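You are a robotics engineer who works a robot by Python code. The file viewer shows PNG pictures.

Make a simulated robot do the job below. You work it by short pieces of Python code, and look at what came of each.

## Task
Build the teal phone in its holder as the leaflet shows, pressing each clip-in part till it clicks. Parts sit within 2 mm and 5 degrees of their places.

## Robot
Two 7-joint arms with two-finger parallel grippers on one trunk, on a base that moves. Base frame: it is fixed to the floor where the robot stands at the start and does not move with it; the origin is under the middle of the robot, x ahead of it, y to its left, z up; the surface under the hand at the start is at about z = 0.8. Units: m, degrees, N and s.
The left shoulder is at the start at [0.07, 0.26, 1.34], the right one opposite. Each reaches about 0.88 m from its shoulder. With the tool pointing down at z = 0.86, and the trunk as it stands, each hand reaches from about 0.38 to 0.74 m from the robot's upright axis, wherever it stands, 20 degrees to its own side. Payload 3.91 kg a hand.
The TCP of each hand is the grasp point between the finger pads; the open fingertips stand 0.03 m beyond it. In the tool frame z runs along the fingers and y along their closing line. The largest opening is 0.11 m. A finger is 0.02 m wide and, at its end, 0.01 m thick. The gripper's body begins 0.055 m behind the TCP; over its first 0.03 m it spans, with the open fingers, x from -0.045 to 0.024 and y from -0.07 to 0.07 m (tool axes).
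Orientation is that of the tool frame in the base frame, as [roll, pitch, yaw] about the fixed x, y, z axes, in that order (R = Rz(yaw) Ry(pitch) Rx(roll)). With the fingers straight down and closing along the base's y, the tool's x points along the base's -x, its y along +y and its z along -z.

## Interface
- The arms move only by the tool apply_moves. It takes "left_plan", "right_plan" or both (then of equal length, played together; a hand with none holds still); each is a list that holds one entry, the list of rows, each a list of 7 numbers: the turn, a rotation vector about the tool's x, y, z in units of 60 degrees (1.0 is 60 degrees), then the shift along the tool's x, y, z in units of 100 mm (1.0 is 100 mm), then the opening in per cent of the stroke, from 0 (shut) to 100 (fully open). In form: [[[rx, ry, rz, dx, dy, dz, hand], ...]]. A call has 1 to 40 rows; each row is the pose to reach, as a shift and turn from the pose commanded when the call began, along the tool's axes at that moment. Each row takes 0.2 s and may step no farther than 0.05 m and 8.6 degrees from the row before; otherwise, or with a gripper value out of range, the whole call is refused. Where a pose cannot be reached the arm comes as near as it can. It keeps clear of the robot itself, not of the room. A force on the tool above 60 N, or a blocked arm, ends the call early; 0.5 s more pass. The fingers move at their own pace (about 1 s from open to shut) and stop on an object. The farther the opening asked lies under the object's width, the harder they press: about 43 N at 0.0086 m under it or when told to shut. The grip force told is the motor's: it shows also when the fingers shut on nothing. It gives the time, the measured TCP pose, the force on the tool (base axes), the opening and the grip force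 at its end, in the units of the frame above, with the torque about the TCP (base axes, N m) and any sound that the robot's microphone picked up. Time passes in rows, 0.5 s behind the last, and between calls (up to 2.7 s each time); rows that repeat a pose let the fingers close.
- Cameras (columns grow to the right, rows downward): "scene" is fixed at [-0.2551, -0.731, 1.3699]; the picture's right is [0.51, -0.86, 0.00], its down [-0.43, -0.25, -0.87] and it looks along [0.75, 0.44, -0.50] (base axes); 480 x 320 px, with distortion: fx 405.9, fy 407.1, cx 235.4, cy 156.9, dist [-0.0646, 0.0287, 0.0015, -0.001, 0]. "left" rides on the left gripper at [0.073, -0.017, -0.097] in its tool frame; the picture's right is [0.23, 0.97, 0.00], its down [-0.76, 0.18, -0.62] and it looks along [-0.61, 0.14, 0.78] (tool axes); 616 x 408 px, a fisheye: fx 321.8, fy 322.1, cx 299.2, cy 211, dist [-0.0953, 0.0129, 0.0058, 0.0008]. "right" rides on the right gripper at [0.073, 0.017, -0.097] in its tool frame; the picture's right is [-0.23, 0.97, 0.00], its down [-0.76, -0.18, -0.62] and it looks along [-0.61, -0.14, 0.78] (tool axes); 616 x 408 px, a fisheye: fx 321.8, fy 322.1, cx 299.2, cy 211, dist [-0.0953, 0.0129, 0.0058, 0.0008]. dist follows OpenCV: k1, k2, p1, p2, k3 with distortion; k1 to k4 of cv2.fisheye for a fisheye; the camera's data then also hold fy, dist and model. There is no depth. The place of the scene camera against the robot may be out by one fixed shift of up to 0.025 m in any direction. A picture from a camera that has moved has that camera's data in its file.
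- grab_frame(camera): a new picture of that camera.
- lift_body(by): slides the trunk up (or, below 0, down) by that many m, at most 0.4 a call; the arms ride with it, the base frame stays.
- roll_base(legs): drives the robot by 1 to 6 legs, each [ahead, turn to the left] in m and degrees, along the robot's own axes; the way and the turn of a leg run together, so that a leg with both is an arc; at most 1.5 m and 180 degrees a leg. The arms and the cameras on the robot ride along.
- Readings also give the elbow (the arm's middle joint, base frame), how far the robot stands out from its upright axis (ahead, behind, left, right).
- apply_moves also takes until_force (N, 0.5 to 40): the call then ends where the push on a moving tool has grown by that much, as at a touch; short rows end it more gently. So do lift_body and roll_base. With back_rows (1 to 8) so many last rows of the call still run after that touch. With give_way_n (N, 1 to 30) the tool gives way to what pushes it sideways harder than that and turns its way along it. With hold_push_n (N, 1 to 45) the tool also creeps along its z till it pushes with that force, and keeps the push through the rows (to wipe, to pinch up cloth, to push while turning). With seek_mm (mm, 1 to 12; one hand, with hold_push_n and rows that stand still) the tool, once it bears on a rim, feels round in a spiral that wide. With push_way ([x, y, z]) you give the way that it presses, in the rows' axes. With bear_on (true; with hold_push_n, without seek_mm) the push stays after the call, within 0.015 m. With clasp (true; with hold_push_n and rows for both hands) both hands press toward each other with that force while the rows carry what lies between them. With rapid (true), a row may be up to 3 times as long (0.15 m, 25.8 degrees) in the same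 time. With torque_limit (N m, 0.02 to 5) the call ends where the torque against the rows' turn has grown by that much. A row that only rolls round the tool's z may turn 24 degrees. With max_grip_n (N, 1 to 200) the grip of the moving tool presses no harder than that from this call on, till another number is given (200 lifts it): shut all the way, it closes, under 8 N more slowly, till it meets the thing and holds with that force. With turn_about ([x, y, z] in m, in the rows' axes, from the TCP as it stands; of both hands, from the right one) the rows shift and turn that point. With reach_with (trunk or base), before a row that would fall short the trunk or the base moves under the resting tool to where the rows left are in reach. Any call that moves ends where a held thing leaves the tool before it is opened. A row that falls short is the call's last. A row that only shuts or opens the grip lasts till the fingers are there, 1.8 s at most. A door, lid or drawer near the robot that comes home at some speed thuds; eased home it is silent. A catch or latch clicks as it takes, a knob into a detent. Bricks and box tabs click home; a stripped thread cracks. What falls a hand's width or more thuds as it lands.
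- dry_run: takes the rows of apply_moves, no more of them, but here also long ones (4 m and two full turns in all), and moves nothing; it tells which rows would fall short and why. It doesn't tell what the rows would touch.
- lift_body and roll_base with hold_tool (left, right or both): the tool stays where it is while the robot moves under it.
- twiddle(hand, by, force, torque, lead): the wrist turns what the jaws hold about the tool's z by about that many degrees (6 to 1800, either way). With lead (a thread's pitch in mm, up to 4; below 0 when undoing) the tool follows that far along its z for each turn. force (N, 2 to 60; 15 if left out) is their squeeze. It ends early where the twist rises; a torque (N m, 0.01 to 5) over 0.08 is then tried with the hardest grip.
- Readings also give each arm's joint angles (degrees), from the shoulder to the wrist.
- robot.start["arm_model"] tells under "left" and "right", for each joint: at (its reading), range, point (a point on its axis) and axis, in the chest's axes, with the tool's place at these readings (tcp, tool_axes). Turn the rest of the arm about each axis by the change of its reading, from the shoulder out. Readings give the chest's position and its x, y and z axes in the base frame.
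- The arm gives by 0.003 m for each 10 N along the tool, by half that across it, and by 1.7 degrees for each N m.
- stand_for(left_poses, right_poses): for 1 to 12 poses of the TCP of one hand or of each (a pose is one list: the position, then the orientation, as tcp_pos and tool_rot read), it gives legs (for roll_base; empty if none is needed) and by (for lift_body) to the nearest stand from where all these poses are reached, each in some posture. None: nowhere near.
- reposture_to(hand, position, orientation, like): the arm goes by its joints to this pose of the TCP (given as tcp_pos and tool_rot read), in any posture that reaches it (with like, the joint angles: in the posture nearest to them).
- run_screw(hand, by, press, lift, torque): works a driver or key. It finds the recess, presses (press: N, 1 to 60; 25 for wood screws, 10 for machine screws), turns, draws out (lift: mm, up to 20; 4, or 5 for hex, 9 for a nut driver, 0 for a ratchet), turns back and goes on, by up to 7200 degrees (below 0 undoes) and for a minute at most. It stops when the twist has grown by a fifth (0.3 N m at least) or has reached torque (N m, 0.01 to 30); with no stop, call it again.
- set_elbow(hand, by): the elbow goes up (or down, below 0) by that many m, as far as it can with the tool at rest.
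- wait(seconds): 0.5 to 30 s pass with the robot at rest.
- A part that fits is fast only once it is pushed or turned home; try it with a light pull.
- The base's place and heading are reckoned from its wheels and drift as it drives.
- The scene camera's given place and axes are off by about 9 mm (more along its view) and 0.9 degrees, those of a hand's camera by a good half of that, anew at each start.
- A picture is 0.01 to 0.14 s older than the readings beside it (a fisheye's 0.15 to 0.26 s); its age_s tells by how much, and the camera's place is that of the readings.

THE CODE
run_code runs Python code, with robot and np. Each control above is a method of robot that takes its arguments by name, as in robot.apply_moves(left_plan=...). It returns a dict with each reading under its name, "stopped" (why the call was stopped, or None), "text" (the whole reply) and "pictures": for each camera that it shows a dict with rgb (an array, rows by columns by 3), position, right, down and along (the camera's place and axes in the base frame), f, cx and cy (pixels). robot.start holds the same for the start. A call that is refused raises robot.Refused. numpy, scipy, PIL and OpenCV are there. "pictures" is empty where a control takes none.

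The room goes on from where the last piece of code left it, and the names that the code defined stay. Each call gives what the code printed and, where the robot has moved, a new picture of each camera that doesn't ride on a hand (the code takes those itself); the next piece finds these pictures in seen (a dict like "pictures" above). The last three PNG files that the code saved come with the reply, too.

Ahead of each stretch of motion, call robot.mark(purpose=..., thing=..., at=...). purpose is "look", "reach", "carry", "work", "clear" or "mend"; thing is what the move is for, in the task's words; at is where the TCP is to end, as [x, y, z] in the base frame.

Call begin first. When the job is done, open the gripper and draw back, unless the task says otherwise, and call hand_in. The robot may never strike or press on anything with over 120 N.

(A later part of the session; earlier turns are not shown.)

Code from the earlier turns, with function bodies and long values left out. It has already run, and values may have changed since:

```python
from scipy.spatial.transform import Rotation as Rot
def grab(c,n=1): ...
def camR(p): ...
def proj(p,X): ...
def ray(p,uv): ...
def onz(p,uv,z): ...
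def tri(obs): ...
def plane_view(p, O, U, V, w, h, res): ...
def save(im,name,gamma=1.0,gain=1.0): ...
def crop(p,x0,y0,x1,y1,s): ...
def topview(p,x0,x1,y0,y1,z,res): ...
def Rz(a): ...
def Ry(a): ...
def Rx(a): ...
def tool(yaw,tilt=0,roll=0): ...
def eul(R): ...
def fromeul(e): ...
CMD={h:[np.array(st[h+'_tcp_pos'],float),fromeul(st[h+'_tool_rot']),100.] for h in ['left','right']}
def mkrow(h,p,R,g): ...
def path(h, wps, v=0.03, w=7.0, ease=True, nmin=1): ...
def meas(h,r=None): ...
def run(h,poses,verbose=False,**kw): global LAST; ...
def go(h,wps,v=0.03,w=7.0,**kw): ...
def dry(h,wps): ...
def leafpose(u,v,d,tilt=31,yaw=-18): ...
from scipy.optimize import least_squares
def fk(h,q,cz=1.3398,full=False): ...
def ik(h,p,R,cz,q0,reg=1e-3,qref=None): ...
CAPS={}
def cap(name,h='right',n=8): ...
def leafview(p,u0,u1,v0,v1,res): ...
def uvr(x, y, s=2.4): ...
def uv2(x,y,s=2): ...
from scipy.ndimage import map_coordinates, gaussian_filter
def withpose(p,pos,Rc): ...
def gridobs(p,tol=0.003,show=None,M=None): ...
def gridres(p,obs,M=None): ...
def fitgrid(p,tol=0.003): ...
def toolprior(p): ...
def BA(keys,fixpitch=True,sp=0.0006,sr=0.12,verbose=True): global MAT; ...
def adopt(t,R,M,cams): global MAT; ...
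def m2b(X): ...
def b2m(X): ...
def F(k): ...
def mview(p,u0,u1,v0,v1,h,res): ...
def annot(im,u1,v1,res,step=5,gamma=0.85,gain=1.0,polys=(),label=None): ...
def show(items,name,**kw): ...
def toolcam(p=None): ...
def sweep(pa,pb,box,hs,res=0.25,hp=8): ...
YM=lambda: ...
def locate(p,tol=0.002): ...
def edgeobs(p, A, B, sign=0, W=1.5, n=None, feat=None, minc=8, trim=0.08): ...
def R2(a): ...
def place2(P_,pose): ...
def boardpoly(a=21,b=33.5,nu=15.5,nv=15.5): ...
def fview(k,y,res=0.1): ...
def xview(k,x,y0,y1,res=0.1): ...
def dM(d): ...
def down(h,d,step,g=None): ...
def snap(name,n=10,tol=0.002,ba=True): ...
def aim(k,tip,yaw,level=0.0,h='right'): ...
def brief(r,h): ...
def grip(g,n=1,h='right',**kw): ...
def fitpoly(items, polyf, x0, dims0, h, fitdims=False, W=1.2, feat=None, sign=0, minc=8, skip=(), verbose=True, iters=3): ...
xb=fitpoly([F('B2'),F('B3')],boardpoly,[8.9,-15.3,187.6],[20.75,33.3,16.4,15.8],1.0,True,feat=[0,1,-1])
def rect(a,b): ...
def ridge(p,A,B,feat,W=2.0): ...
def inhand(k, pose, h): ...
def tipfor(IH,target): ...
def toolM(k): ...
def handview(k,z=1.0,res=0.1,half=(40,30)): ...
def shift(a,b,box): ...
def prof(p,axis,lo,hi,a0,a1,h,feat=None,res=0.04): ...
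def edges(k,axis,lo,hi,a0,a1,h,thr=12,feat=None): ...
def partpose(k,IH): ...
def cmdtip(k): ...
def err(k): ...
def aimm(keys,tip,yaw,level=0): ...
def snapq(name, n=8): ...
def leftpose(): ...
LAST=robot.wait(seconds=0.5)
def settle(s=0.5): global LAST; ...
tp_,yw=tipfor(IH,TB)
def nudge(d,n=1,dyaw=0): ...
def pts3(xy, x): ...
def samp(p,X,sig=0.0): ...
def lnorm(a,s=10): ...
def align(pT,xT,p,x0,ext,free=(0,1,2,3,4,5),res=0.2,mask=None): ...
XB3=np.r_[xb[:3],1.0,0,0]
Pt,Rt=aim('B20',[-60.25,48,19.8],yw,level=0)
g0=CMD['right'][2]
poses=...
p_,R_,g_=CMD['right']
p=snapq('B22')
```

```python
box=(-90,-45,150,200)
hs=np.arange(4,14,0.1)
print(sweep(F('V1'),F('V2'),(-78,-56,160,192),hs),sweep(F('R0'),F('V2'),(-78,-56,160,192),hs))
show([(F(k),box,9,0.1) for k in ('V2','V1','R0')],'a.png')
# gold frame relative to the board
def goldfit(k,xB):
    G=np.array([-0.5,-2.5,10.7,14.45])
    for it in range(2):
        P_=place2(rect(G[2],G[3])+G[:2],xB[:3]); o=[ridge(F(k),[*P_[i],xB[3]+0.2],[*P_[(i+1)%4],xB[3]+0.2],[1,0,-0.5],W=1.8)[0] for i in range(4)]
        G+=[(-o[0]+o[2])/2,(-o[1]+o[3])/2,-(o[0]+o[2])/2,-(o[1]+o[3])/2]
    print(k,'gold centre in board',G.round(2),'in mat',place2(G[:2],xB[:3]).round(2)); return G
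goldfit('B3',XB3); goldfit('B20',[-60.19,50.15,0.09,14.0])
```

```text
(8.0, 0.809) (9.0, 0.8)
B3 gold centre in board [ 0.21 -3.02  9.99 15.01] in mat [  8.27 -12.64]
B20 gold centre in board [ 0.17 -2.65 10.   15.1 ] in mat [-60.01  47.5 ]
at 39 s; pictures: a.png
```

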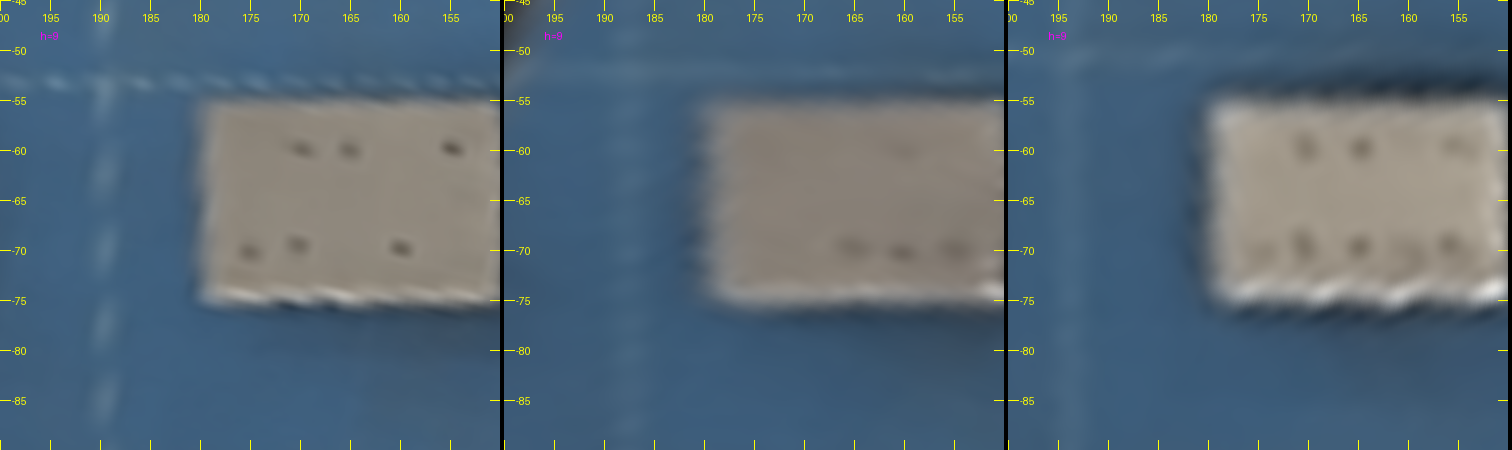

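```python
def goto_tip(k,wps,v=0.02,w=8.2,level=0,dz0=0.0,**kw):
    # wps: (u,v,h,yaw,opening mm or None) for the fingertip centre, by the offset seen in capture k
    W=[]
    for u_,v_,h_,y_,o_ in wps:
        P_,R_=aim(k,[u_,v_,h_+dz0],y_,level); W.append((P_,R_,None if o_ is None else o_/1.1))
    return go('right',W,v=v,w=w,**kw)
def mark(purpose,thing,tip): robot.mark(purpose=purpose,thing=thing,at=(m2b(tip)+[0,0,0.024]).round(4).tolist())
mark('reach','shield',[-65,165,7.5])
# the press left the command about 7 mm under the tool
r=goto_tip('B21',[(-60.2,48.3,30,270,0),(-62,75,42,270,15),(-65,150,34,270,29),(-65,165,22,270,29)],v=0.025)
settle(); p=snapq('S1')
save(np.rot90(crop(p,150,30,470,260,4),2),'a.png',0.8)
```

```text
t 41.8 stop None | pos [0.45, -0.2394, 0.8497] rot [179.9, 0.0, 67.1] F [0.3, 0.7, -0.2] M [-0.03, -0.04, -0.01] w 0.0291 g 0.1 q [73.5, 31.6, -112.7, 97.7, -60.3, -18.0, -92.8]
S1 tip [-64.9  164.75  12.63] rpy [ 1.000e-01  3.000e-02 -9.005e+01] n 111 rms 0.3 err [-0.03 -0.93 -9.51]
at 42 s; pictures: scene, a.png
```

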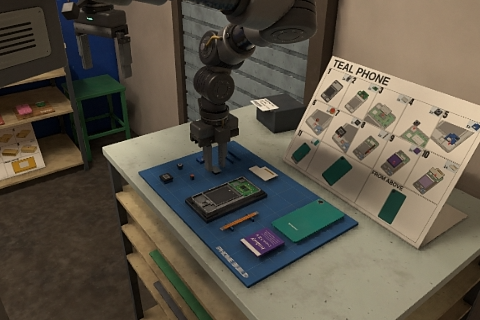

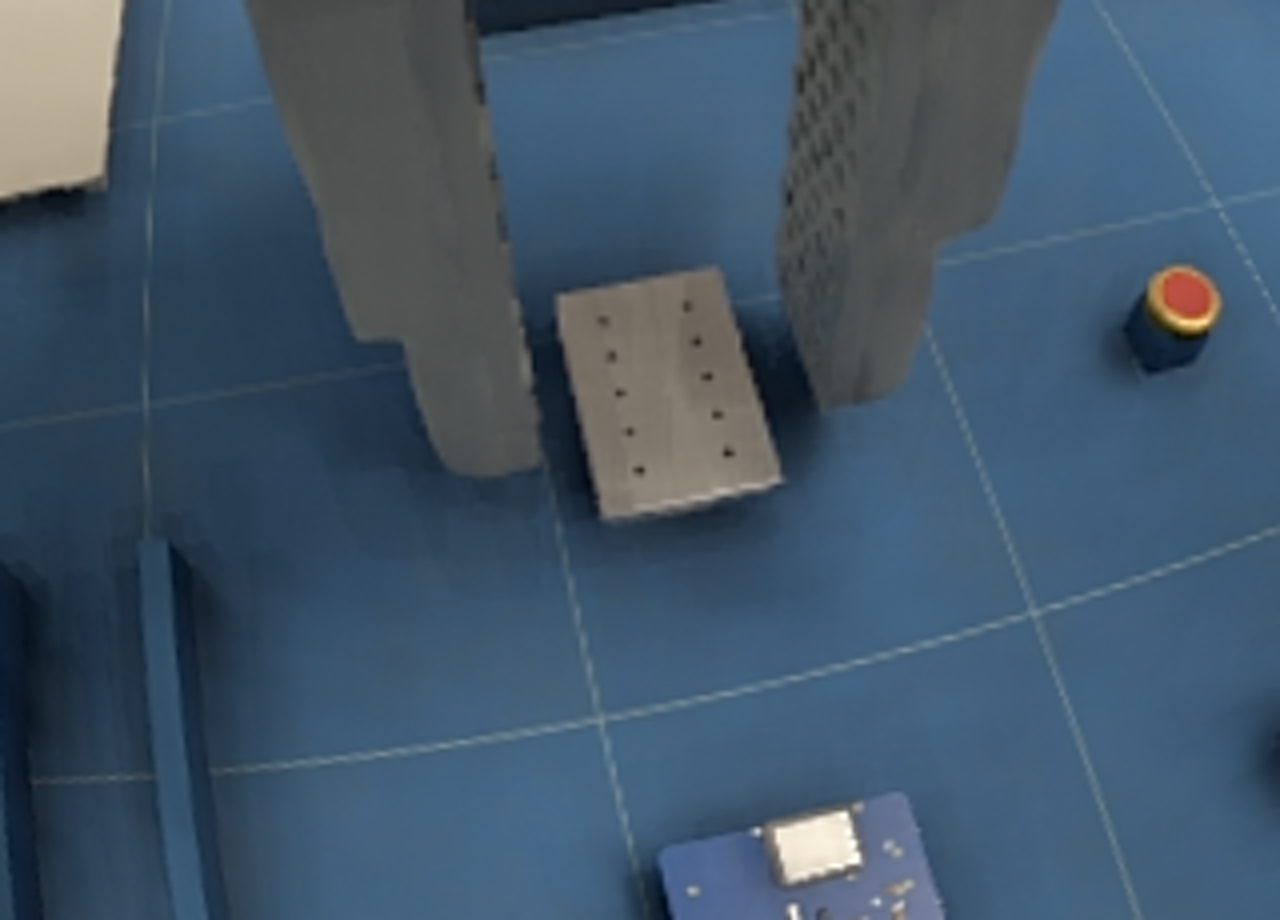

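```python
def resync(k):
    # shift my record of the command so that it matches what capture k saw (no motion)
    e=dM(err(k)); CMD['right'][0]=CMD['right'][0]+e; CAPS[k]['cmd']=(CAPS[k]['cmd'][0]+e,CAPS[k]['cmd'][1])
resync('S1')
KEYS=['R0','V1','V2','B1','B3','B5','B14','S1']
adopt(*BA(KEYS))
hs=np.arange(4,14,0.05)
print(sweep(F('S1'),F('V2'),(-73,-57,152,178),hs,res=0.15))
box=(-80,-50,145,185)
show([(F(k),box,8,0.06) for k in ('V2','S1')],'a.png')
box=(-195,-35,150,260)
show([(F(k),box,8,0.15) for k in ('V2','S1')],'b.png',step=10,gamma=0.7)
save(np.rot90(crop(CAPS['S1'],0,0,616,408,2.4),2),'c.png',0.8)
for k in ('S1','V2'): edges(k,1,145,185,-72,-58,8); edges(k,0,-80,-50,154,176,8)
```

```text
HE dt [ 0.1  -1.18 -0.19] +- [0.24 0.44 3.99] drot [ 0.67 -0.54 -0.16] mat [ 0.4467 -0.4166  0.814 ] -22.87 0.05 +- [0.27 0.23 4.   3.13 0.01] cost 159.9
   R0 [0.08 0.75 0.3 ] [-0.04 -0.02 -0.01] rms 0.16
   V1 [ 0.29  0.83 -0.63] [ 0.01 -0.15 -0.04] rms 0.21
   V2 [ 0.48 -1.22  0.83] [ 0.08  0.08 -0.14] rms 0.21
   B1 [ 0.13 -0.16  0.16] [-0.07 -0.07  0.26] rms 0.17
   B3 [-0.38 -0.06 -0.55] [ 0.02 -0.09  0.02] rms 0.18
   B5 [-0.46  0.32 -0.36] [ 0.02 -0.12 -0.06] rms 0.2
   B14 [ 0.16 -0.08 -0.33] [ 0.06 -0.1   0.02] rms 0.19
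   S1 [-0.3  -0.37  0.59] [-0.    0.01 -0.04] rms 0.3
(8.85, 0.535)
S1 v @-72..-58 h8 cam(238,134): [(149.65, 42), (164.99, 13), (170.26, 12), (174.37, -13), (175.18, 16), (178.85, 31), (179.87, -86)]
S1 u @154..176 h8 cam(-49,134): [(-75.04, 72), (-70.63, -16), (-69.49, 19), (-60.49, -17), (-54.81, -78), (-50.47, 36)]
V2 v @-72..-58 h8 cam(7,168): [(146.35, -22), (149.33, 37), (180.77, -22)]
V2 u @154..176 h8 cam(-113,168): [(-74.95, 63), (-73.45, -19), (-54.74, -31)]
at 42 s; pictures: a.png, b.png, c.png
```

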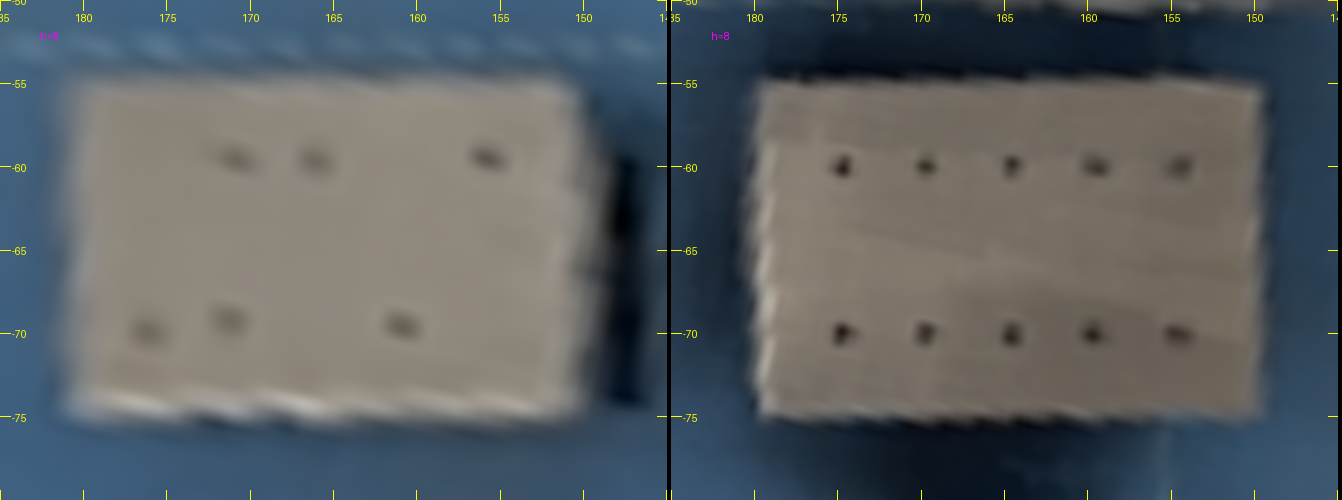

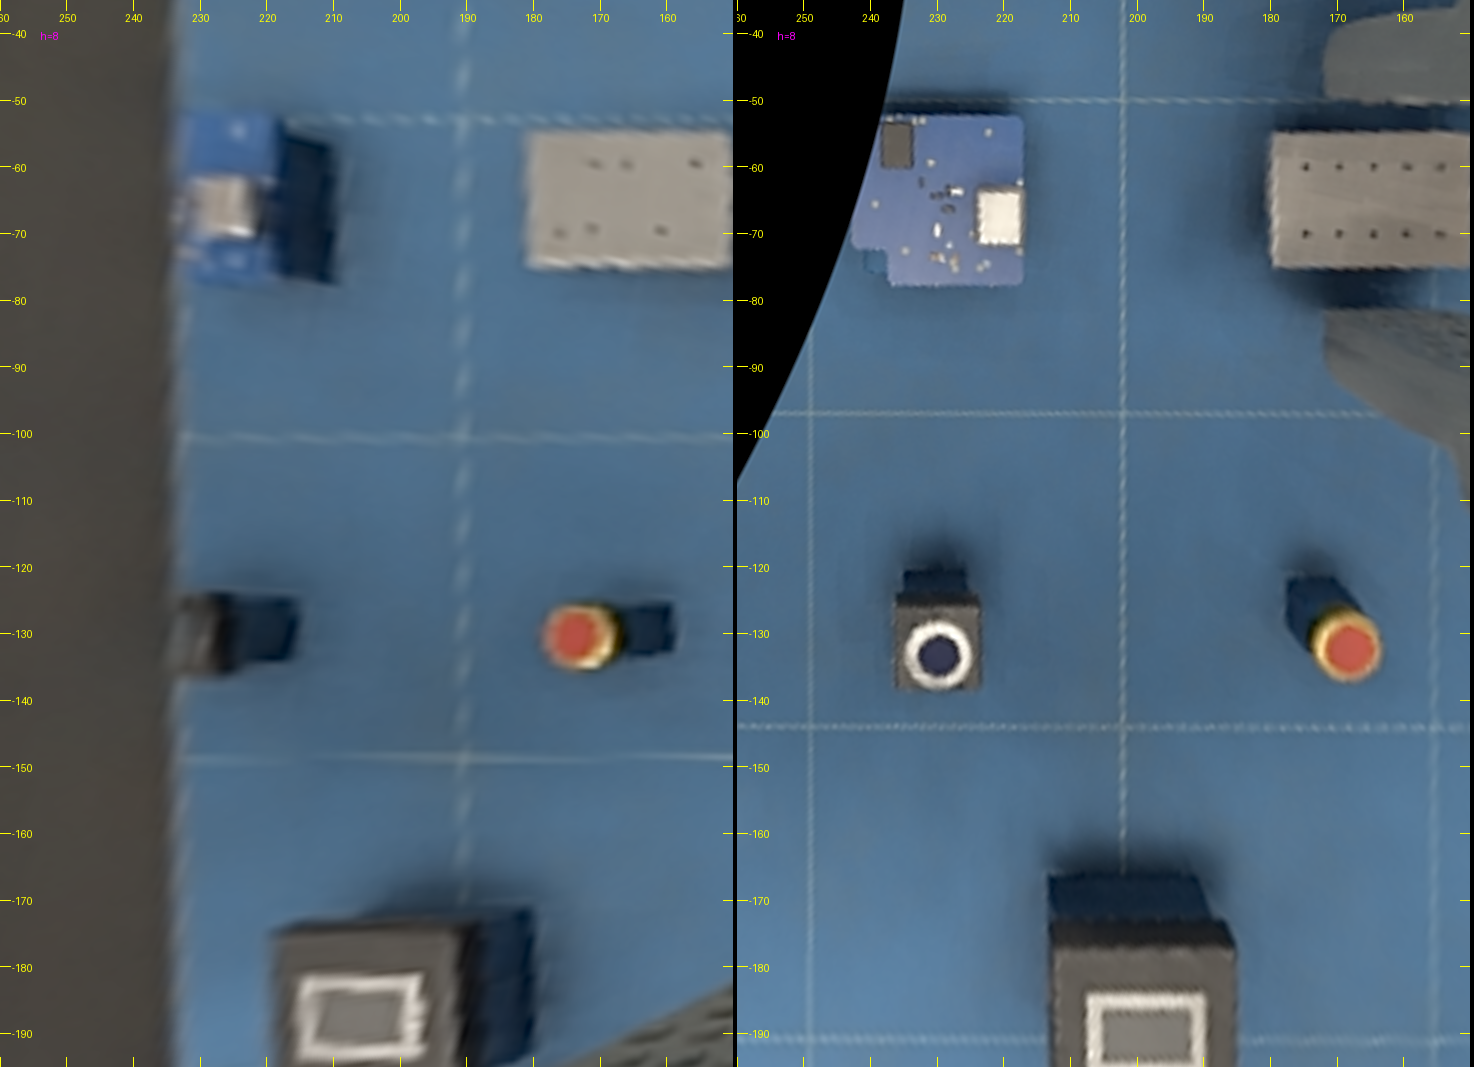

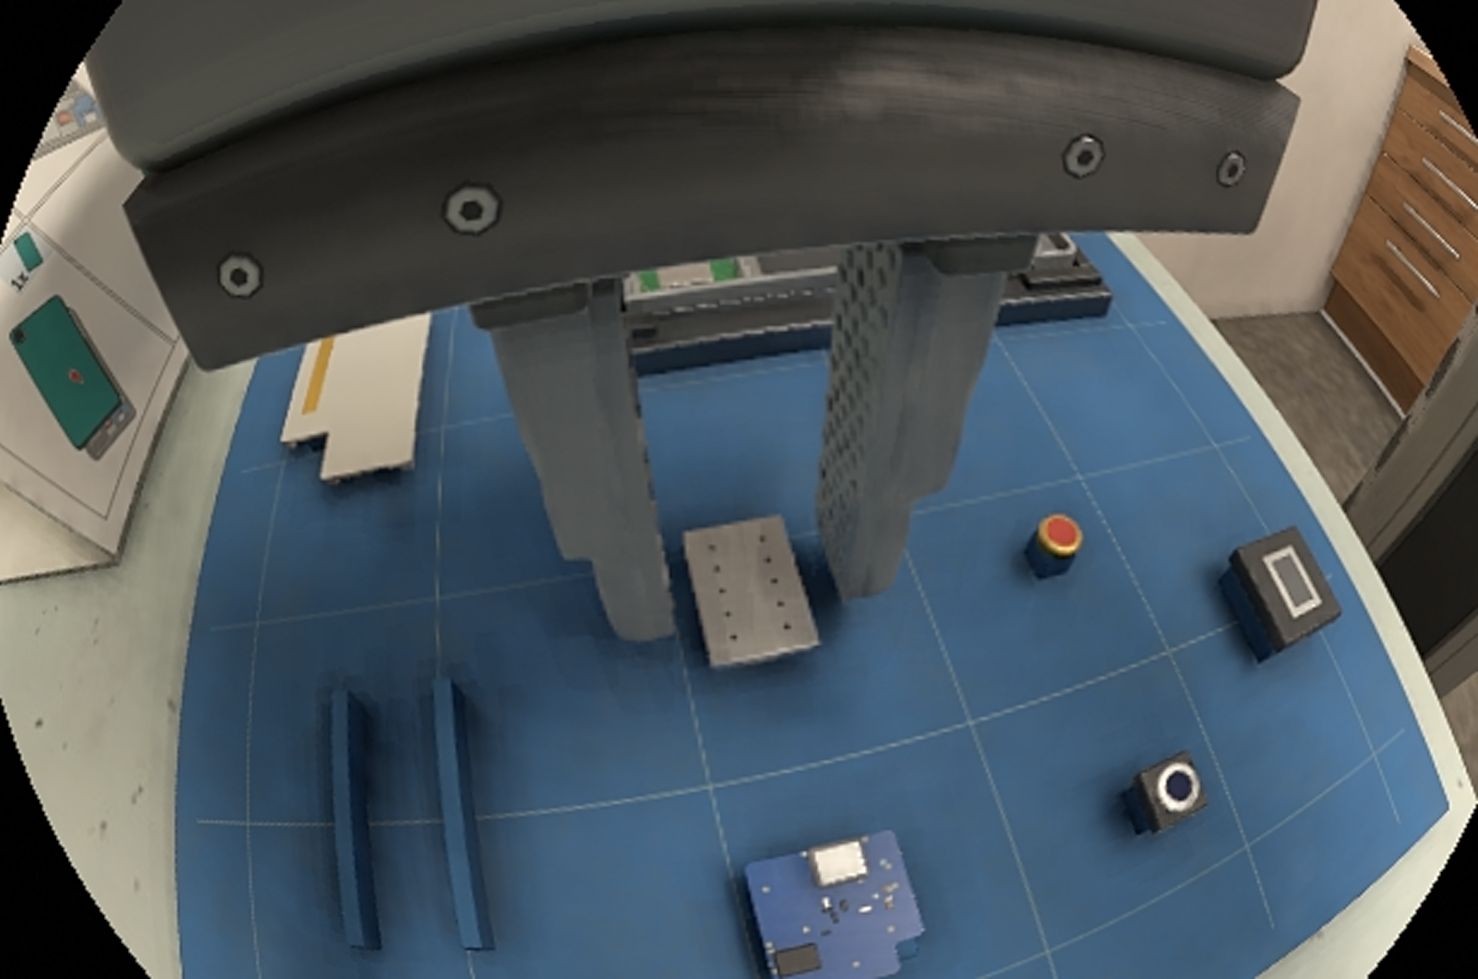

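```python
print(toolM('S1'))
r=goto_tip('S1',[(-65,165,7.7,270,None)],v=0.003); settle()
p=snapq('S2')
```

```text
(array([-64.91738111, 164.72753735,  12.63151412]), array([ 1.14004151e-01,  1.96407014e-02, -9.00483898e+01]))
t 43.2 stop None | pos [0.4512, -0.2392, 0.8463] rot [179.9, 0.1, 67.1] F [0.2, 0.2, 0.2] M [0.01, -0.01, -0.01] w 0.0291 g 0.1 q [72.9, 31.3, -112.9, 97.1, -59.8, -18.2, -93.3]
S2 tip [-65.89 164.89   7.41] rpy [ 8.000e-02  3.000e-02 -9.005e+01] n 105 rms 0.3 err [-1.1  -0.16 -0.24]
at 44 s; pictures: scene
```

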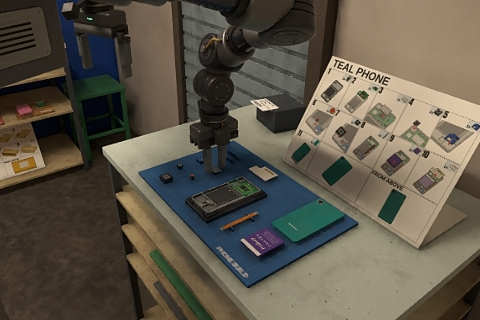

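```python
r=grip(0,max_grip_n=12); settle()
p=snapq('S3')
xs=fitpoly([F('S3')],rect,[-65.5,165,0],[10,15],8.9,True,skip=())
show([(F(k),(-85,-45,140,190),8.9,0.07) for k in ('S2','S3')],'a.png',polys=[(place2(rect(10,15),xs[:3]),(255,0,0))])
```

```text
t 45.1 stop None | pos [0.4515, -0.2391, 0.846] rot [179.9, 0.1, 67.1] F [-0.6, -0.2, 0.8] M [0.0, -0.03, 0.0] w 0.0193 g 10.8 q [72.8, 31.3, -112.9, 96.9, -59.8, -18.2, -93.4]
   extra {'left_mean force': [0.15, 0.04, 0.17], 'right_mean force': [0.09, 0.07, 0.25]}
S3 tip [-65.79 165.13   7.09] rpy [ 4.000e-02  4.000e-02 -9.005e+01] n 105 rms 0.31 err [-1.    0.08 -0.55]
pose [-65.85 165.38  -0.17] dims [ 9.8  15.06] edges [(np.int64(0), 10, 0.0), (np.int64(1), 6, -0.01), (np.int64(2), 10, 0.0), (np.int64(3), 6, 0.01)]
at 46 s; pictures: scene, a.png
```

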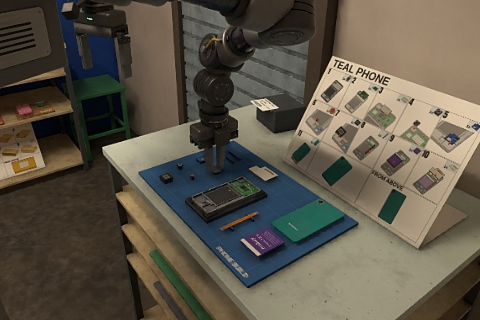

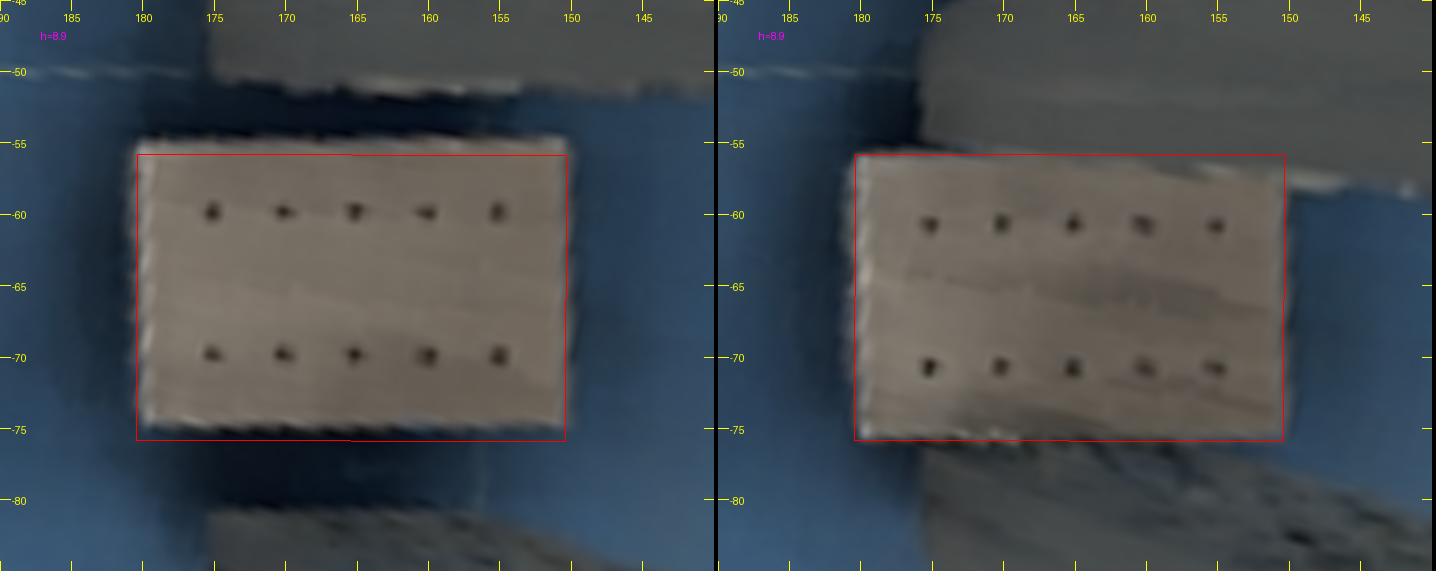

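```python
IH=inhand('S3',[-65.75,165.12,0.0],8.9); print(IH)
TS=[-60.05,47.4,0.1]
tp_,yw=tipfor(IH,TS); print(tp_,yw)
mark('carry','shield',[*tp_,19.3])
def mean_err(keys): return np.mean([err(k) for k in keys],0)
e=mean_err(['S1','S2','S3'])-err('S3'); print(e)
r=goto_tip('S3',[(-65.8,165.1,17,270,0),(-65,150,29,270,0),(-61,65,31,270,0),(tp_[0]-e[0],tp_[1]-e[1],25,yw%360,0),(tp_[0]-e[0],tp_[1]-e[1],19.4-e[2],yw%360,0)],v=0.02); settle()
p=snapq('S4'); print('part',partpose('S4',IH).round(2)); print('slip',shift(handview('S3',1.8),handview('S4',1.8),(220,280,380,520)))
show([(F('S4'),(-90,-30,10,90),20.5,0.07)],'a.png')
```

```text
[1.49662548e-02 3.92430407e-02 9.00463682e+01 1.80802231e+00]
[-60.08925703  47.41492951] -89.94636818996537
[ 0.22870549 -0.12615367  0.30734051]
t 47.9 stop None | pos [0.4117, -0.3492, 0.8583] rot [179.9, 0.1, 67.1] F [-0.2, 0.7, -0.8] M [0.0, -0.01, 0.03] w 0.0193 g 11.2 q [74.1, 48.8, -115.4, 105.3, -55.8, -19.4, -104.2]
S4 tip [-59.94  47.47  19.66] rpy [  0.11   0.11 -90.03] n 86 rms 0.21 err [-0.62  0.01  0.01]
part [-5.990e+01  4.746e+01  2.000e-02  2.146e+01]
slip (0.968, array([0.01, 0.43]), [[0.9969000220298767, -0.0017999999690800905], [-0.002400000113993883, 0.9951000213623047]])
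at 48 s; pictures: scene, a.png
```

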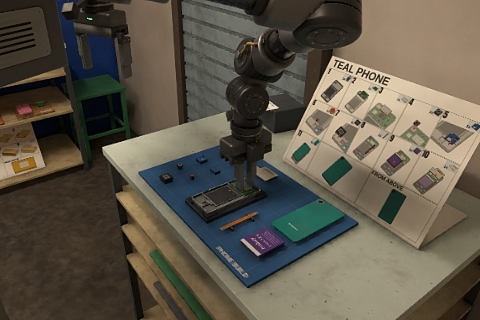

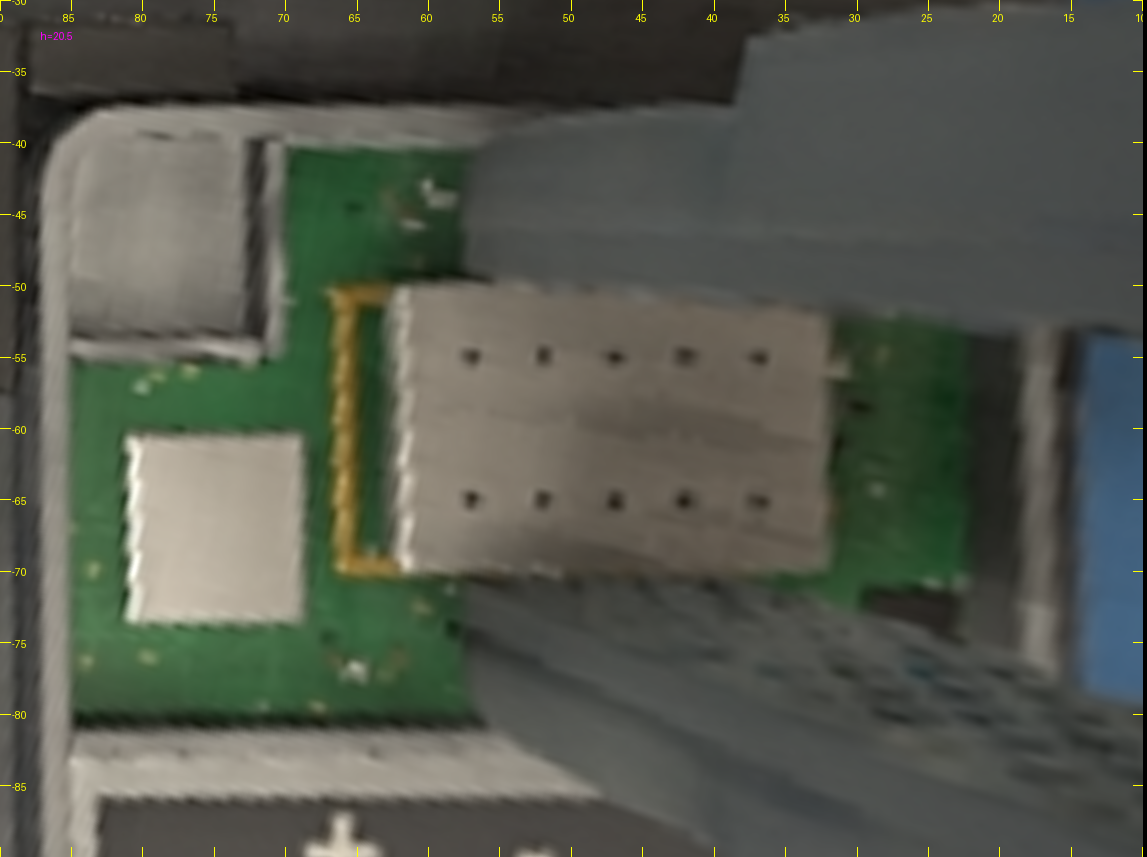

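```python
r=grip(24.5/1.1); settle()
p=snapq('S5')
XS3=np.array([-65.75,165.12,0,8.9,0,0])
x=align(F('S3'),XS3,F('S5'),[-60,47.4,0,16,0,0],(-8,8,-17,17),free=(0,1,2,3))
show([(F('S5'),(-90,-30,10,90),16,0.07)],'a.png',polys=[(place2(rect(10,15),TS),(255,0,0))])
```

```text
t 48.9 stop None | pos [0.4118, -0.3493, 0.8581] rot [-180.0, 0.0, 67.1] F [0.6, -0.3, -0.1] M [0.0, 0.03, 0.01] w 0.0246 g 0.1 q [74.1, 48.8, -115.4, 105.2, -55.7, -19.3, -104.2]
   extra {'left_mean force': [-0.07, 0.08, 0.43], 'right_mean force': [0.49, 0.1, -0.32]}
S5 tip [-59.69  47.6   19.44] rpy [ 7.000e-02  1.000e-01 -9.001e+01] n 86 rms 0.21 err [-0.37  0.14 -0.2 ]
align [-61.41  46.68  -0.15  15.72] slopes [0. 0.] rms 0.091 / 0.133
at 49 s; pictures: scene, a.png
```

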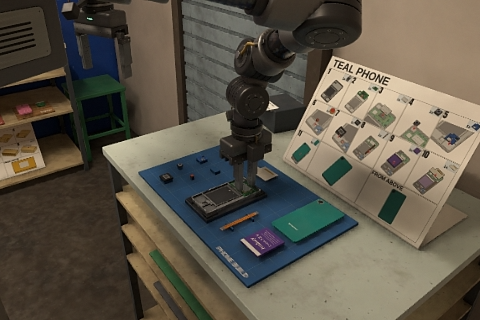

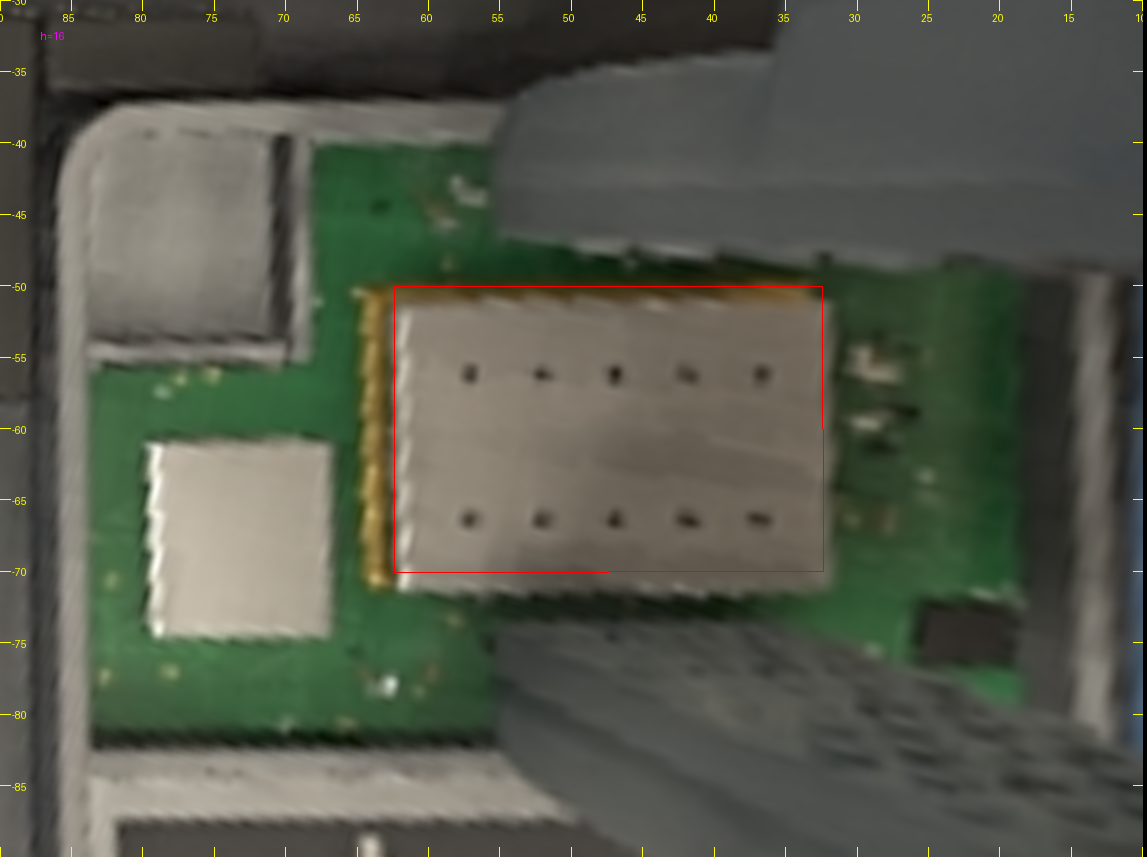

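```python
xB=align(F('B20'),np.array([-60.19,50.15,0.09,14.0,0,0]),F('S5'),[-60.4,50.15,0.09,14.0,0,0],(-19,18,-31,31),free=(0,1,2),mask=lambda a,b:((b>15)&(a<3))|((b<-22)&(a<9)&(a>-11)))
for k in ('B20','B22','S4','S5'):
    edges(k,0,-78,-57,68,77,15); edges(k,1,62,86,-72,-62,15)
for h in (15.5,16,16.5,17):
    print(h,align(F('S3'),XS3,F('S5'),[-61.4,46.8,0,h,0,0],(-8,8,-12,12),free=(0,1,2))[:2])
```

```text
align [-61.18  50.6    0.26  14.  ] slopes [0. 0.] rms 0.048 / 0.16
B20 u @68..77 h15 cam(-45,140): [(-73.72, 104), (-60.07, -98)]
B20 v @-72..-62 h15 cam(124,140): [(62.69, 34), (63.7, -49), (66.06, 76), (77.94, 77), (78.81, -219), (79.79, 13), (83.26, 62), (85.17, -93)]
B22 u @68..77 h15 cam(-45,136): [(-74.25, 117), (-60.64, -110)]
B22 v @-72..-62 h15 cam(121,136): [(63.21, 43), (64.38, -63), (66.71, 83), (78.59, 67), (79.41, -235), (80.34, 12), (83.71, 67), (85.59, -98)]
S4 u @68..77 h15 cam(-44,141): [(-74.87, 115), (-61.27, -97)]
S4 v @-72..-62 h15 cam(120,141): [(62.98, 50), (64.11, -67), (66.51, 93), (78.4, 77), (79.21, -229), (80.17, 14), (83.73, 54), (85.57, -83)]
S5 u @68..77 h15 cam(-44,141): [(-74.79, 115), (-61.11, -88)]
S5 v @-72..-62 h15 cam(120,141): [(62.12, -54), (62.99, 57), (64.06, -70), (66.49, 92), (78.39, 76), (79.19, -229), (80.17, 13), (83.71, 58), (85.56, -86)]
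align [-61.41  46.63   0.23  15.5 ] slopes [0. 0.] rms 0.036 / 0.064
15.5 [-61.40984791  46.63279467]
align [-61.34  46.92   0.24  16.  ] slopes [0. 0.] rms 0.035 / 0.064
16 [-61.33793859  46.921733  ]
align [-61.27  47.21   0.2   16.5 ] slopes [0. 0.] rms 0.034 / 0.064
16.5 [-61.26760579  47.21061025]
align [-61.2   47.5    0.19  17.  ] slopes [0. 0.] rms 0.034 / 0.064
17 [-61.19741667  47.49767045]
at 49 s; pictures: none, as the robot has not moved
```

```python
for k in ('B14','B20','B22','S5'):
    edges(k,0,-42,-33,70,80,18.4); edges(k,0,-186,-174,58,76,18.4); edges(k,0,-186,-174,22,38,18.4); edges(k,1,80,90,-170,-140,18.4);  edges(k,1,80,100,-125,-90,18.4);edges(k,1,80,90,-78,-58,18.4); print()
```

```text
B14 u @70..80 h18.4 cam(-44,140): [(-38.78, 26), (-36.92, -112), (-35.88, 13)]
B14 u @58..76 h18.4 cam(-44,140): [(-182.97, 49), (-180.96, -77), (-175.09, 54)]
B14 u @22..38 h18.4 cam(-44,140): [(-183.14, 36), (-180.98, -60), (-175.05, 42)]
B14 v @-170..-140 h18.4 cam(125,140): [(82.6, 14), (84.63, 27), (86.17, -97), (87.66, -13), (88.66, 20)]
B14 v @-125..-90 h18.4 cam(125,140): [(82.6, 125), (84.0, -39), (86.18, -95), (87.66, -19), (88.59, 44), (96.49, 22), (97.58, -72), (99.66, 40)]
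B14 v @-78..-58 h18.4 cam(125,140): [(83.37, -53), (84.3, 84), (86.17, -78), (87.71, -18), (88.6, 34)]

B20 u @70..80 h18.4 cam(-45,140): [(-38.71, 33), (-36.8, -117), (-35.81, 18)]
B20 u @58..76 h18.4 cam(-45,140): [(-182.86, 51), (-180.86, -83), (-175.05, 62)]
B20 u @22..38 h18.4 cam(-45,140): [(-182.94, 43), (-180.86, -68), (-175.03, 46)]
B20 v @-170..-140 h18.4 cam(124,140): [(82.61, 12), (84.63, 31), (86.21, -105), (88.64, 21)]
B20 v @-125..-90 h18.4 cam(124,140): [(82.61, 131), (84.07, -41), (86.23, -100), (87.67, -19), (88.58, 47), (96.46, 22), (97.53, -74), (99.6, 41)]
B20 v @-78..-58 h18.4 cam(124,140): [(80.17, -114), (84.37, 65), (86.24, -96), (87.73, -19), (88.61, 36)]

B22 u @70..80 h18.4 cam(-45,136): [(-39.05, 38), (-37.12, -129), (-36.06, 23)]
B22 u @58..76 h18.4 cam(-45,136): [(-182.93, 51), (-180.93, -83), (-174.94, 59)]
B22 u @22..38 h18.4 cam(-45,136): [(-182.96, 43), (-180.81, -70), (-174.91, 44)]
B22 v @-170..-140 h18.4 cam(121,136): [(82.79, 13), (84.91, 30), (86.41, -104), (88.67, 27)]
B22 v @-125..-90 h18.4 cam(121,136): [(82.81, 133), (84.38, -41), (86.53, -110), (87.84, -15), (88.71, 49), (96.3, 19), (97.37, -69), (99.31, 40)]
B22 v @-78..-58 h18.4 cam(121,136): [(80.57, -150), (84.75, 67), (86.6, -102), (87.98, -20), (88.81, 43)]

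S5 u @70..80 h18.4 cam(-44,141): [(-39.2, 34), (-37.27, -136), (-36.23, 25)]
S5 u @58..76 h18.4 cam(-44,141): [(-183.33, 48), (-181.33, -79), (-175.49, 61)]
S5 u @22..38 h18.4 cam(-44,141): [(-183.4, 38), (-181.3, -64), (-175.43, 46)]
S5 v @-170..-140 h18.4 cam(120,141): [(82.59, 13), (84.81, 34), (86.37, -101), (88.55, 22)]
S5 v @-125..-90 h18.4 cam(120,141): [(82.66, 134), (84.31, -43), (86.47, -100), (88.54, 47), (96.13, 18), (97.18, -67), (99.08, 36)]
S5 v @-78..-58 h18.4 cam(120,141): [(80.32, -143), (84.69, 61), (86.53, -92), (87.8, -19), (88.63, 39)]
at 49 s; pictures: none, as the robot has not moved
```

```python
def press(k,u_,v_,htop,yaw,force=15,hover=2.0,thing='',depth=9,lift=0.0,step=1.0,closed=0,n0=2):
    Pt,Rt=aim(k,[u_,v_,htop+hover],yaw); p0,R0_,g0=CMD['right']
    mark('work',thing,[u_,v_,htop])
    zs=max(p0[2]+lift*1e-3,Pt[2])
    poses=[]
    for i in range(n0):
        t=(i+1)/n0; P_=p0+(Pt-p0)*t; P_[2]=zs if i<n0-1 else (zs+Pt[2])/2
        poses.append((P_,R0_@Rot.from_rotvec(Rot.from_matrix(R0_.T@Rt).as_rotvec()*t).as_matrix(),closed))
    n=int(np.ceil((hover+depth)/step))
    poses+=[(Pt-np.array([0,0,1e-3*step*i]),Rt,closed) for i in range(n+1)]
    r=run('right',poses,until_force=force,max_grip_n=30)
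    return r
r=press('S5',-61.2,47.4,16.3,270,force=15,thing='shield'); print(r['text'][-400:])
settle(); brief(LAST,'right'); p=snapq('S6')
```

```text
t 53.1 stop stopped in row 12 (right hand): the force on the tool changed by as much as was asked; the commanded pose now lies on the row's line, as far along as the tool got | pos [0.4085, -0.3488, 0.8549] rot [179.9, 0.1, 67.1] F [0.1, -1.8, 3.5] M [-0.05, -0.02, -0.03] w 0.0002 g 16.7 q [73.5, 48.7, -115.3, 104.9, -55.5, -19.6, -104.5]
   extra {'heard': 'snap'}
p): [-0.851, 0.089]
robot x, y, heading: [-0.0004, 0.0007, -0.2]
stands out: [0.493, 0.284, 0.33, 0.606]
chest position: [-0.0014, -0.0007, 1.3415]
chest axes: [[1.0, 0.0001, 0.0004], [-0.0001, 1.0, 0.0], [-0.0004, 0.0, 1.0]]
heard: snap
stopped in row 12 (right hand): the force on the tool changed by as much as was asked; the commanded pose now lies on the row's line, as far along as the tool got
t 53.6 stop None | pos [0.4085, -0.3488, 0.8548] rot [179.9, 0.1, 67.1] F [0.0, -1.7, 4.0] M [-0.03, -0.01, 0.01] w 0.0002 g 16.7 q [73.5, 48.7, -115.3, 104.9, -55.5, -19.6, -104.5]
   extra {'left_mean force': [0.09, 0.37, -0.06], 'right_mean force': [0.16, -1.26, 4.37]}
S6 tip [-61.07  46.92  16.15] rpy [ 1.000e-01  6.000e-02 -9.002e+01] n 87 rms 0.19 err [ 0.58 -1.39 -0.71]
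at 54 s; pictures: scene
```

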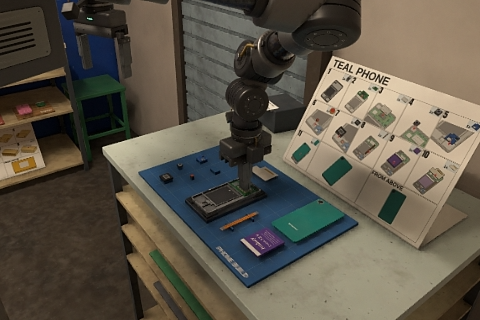

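```python
for nm,tip,yw_ in (('cam',[-130,229.5,10],270),('sub',[-65,229.5,8],270),('sub0',[-65,229.5,8],180),('spk',[-185,200,10],270),('spk hi',[-185,190,35],270),('spk180',[-185,200,10],180)):
    a=aim('S6',[-61,47,35],270); b=aim('S6',[tip[0],tip[1],35],yw_); c=aim('S6',tip,yw_)
    print(nm,end=': '); dry('right',[a,b,c])
```

```text
cam: every row is in reach
sub: every row is in reach
sub0: every row is in reach
spk: every row is in reach
spk hi: every row is in reach
spk180: every row is in reach
at 54 s; pictures: scene
```

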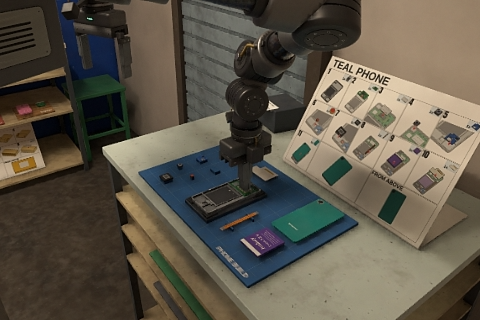

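```python
mark('reach','camera module',[-130,229.5,10])
r=goto_tip('S6',[(-61.1,47,25,270,0),(-68,70,35,270,10),(-124,212,32,270,22),(-130,229.5,17.5,270,22)],v=0.03)
settle(); p=snapq('C1')
save(np.rot90(crop(CAPS['C1'],0,0,616,408,2.4),2),'a.png',0.8)
show([(F(k),(-145,-115,215,245),11.4,0.045) for k in ('C1','S1')],'b.png',gamma=0.6)
```

```text
t 56.0 stop None | pos [0.4158, -0.1514, 0.8557] rot [-179.8, 0.1, 67.4] F [-0.5, -0.3, -0.1] M [0.02, -0.01, -0.01] w 0.0218 g 0.1 q [71.8, 20.5, -111.5, 101.2, -65.6, -21.9, -78.3]
C1 tip [-130.71  231.43   16.9 ] rpy [-7.00e-02 -1.50e-01 -8.97e+01] n 106 rms 0.21 err [-0.13  0.54 -1.31]
at 57 s; pictures: scene, a.png, b.png
```

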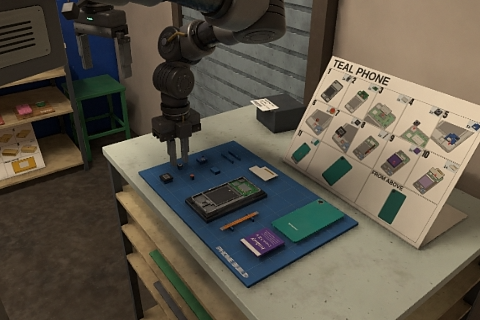

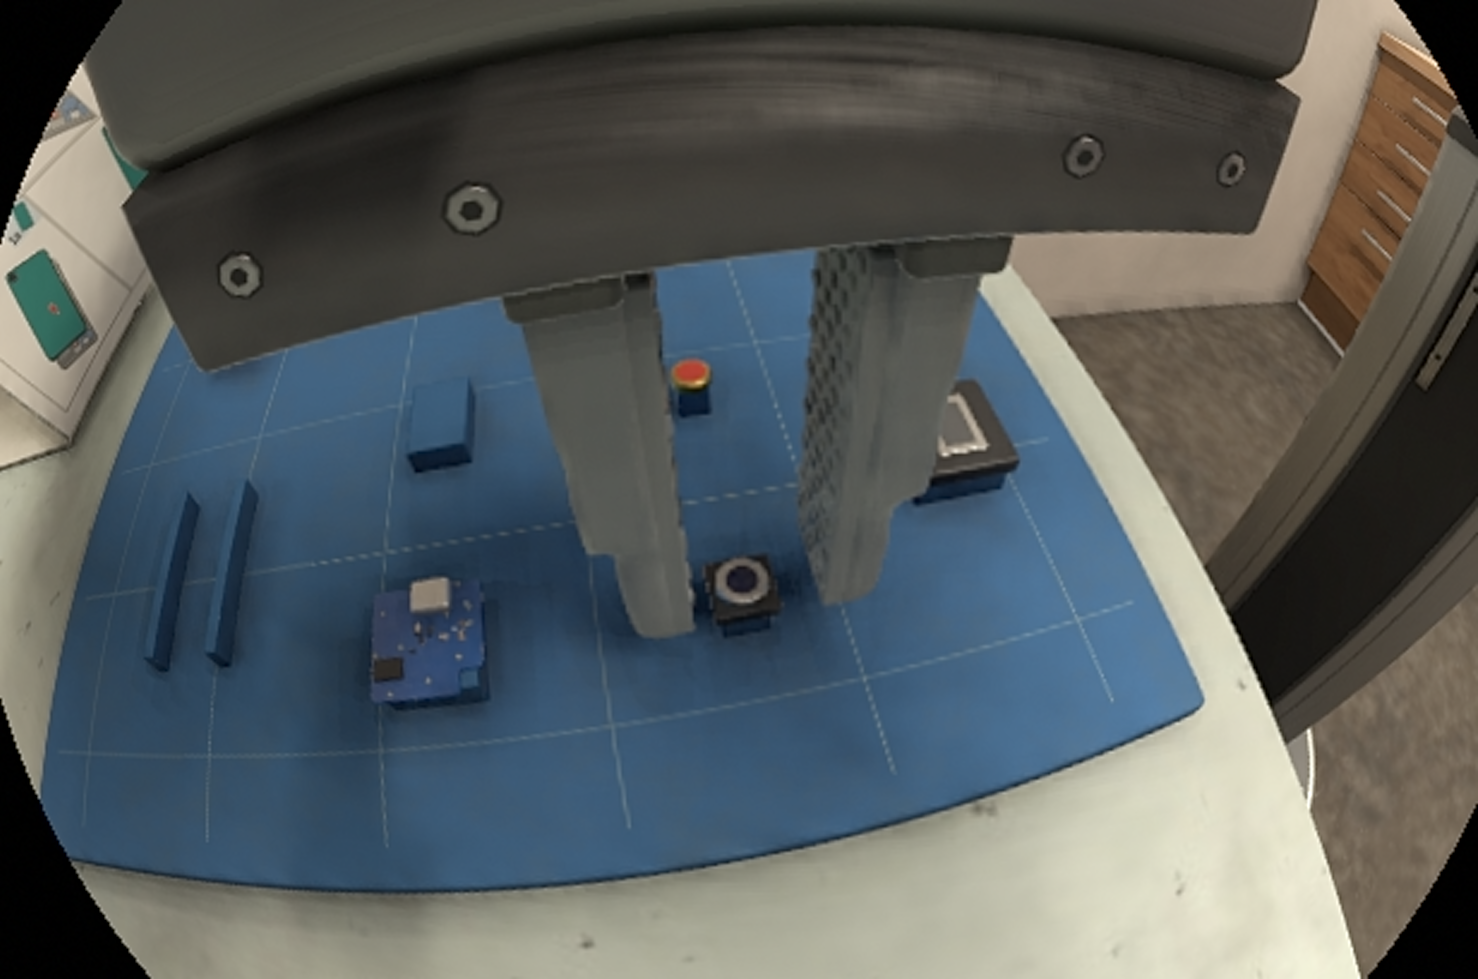

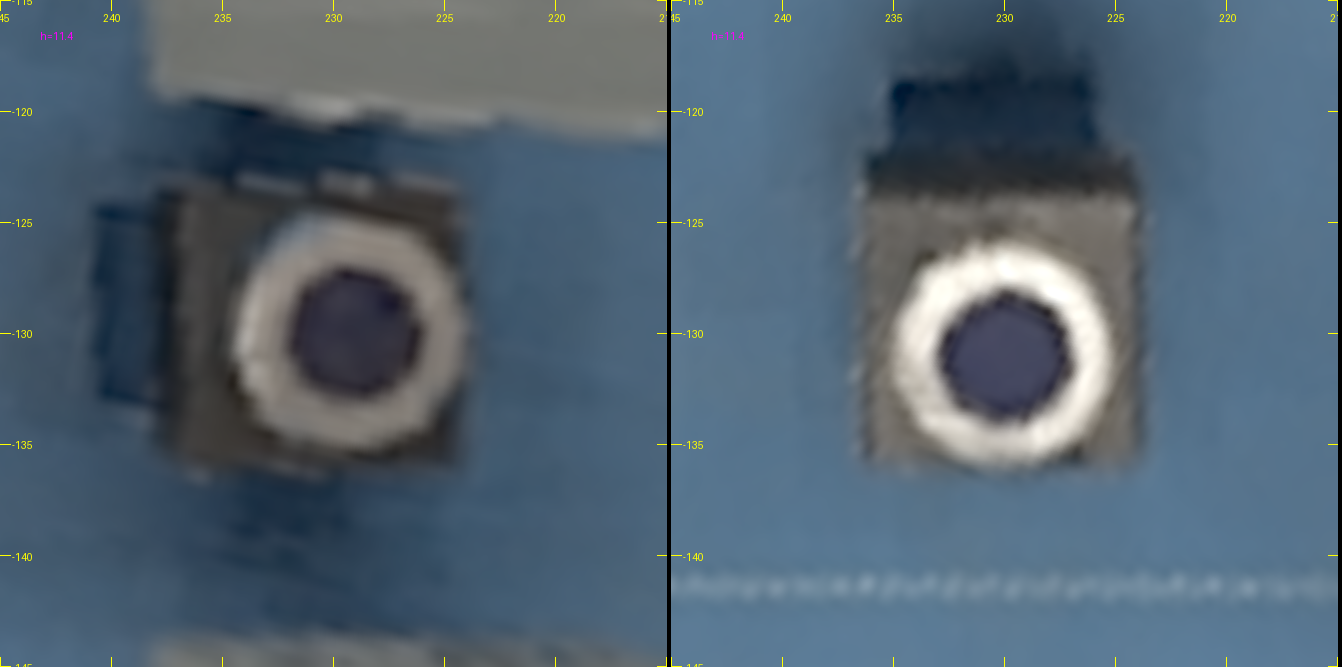

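```python
r=goto_tip('C1',[(-129.8,230.1,9.5,270,None)],v=0.004); settle()
p=snapq('C2')
```

```text
t 57.7 stop None | pos [0.4174, -0.1543, 0.8469] rot [-179.9, 0.1, 66.9] F [0.6, -0.3, 0.0] M [-0.02, 0.03, 0.0] w 0.0218 g 0.1 q [70.9, 20.7, -111.8, 100.1, -64.6, -22.3, -79.2]
C2 tip [-129.86  229.39    8.9 ] rpy [-9.00e-02 -1.30e-01 -9.02e+01] n 104 rms 0.21 err [-0.19 -0.17 -1.91]
at 58 s; pictures: scene
```

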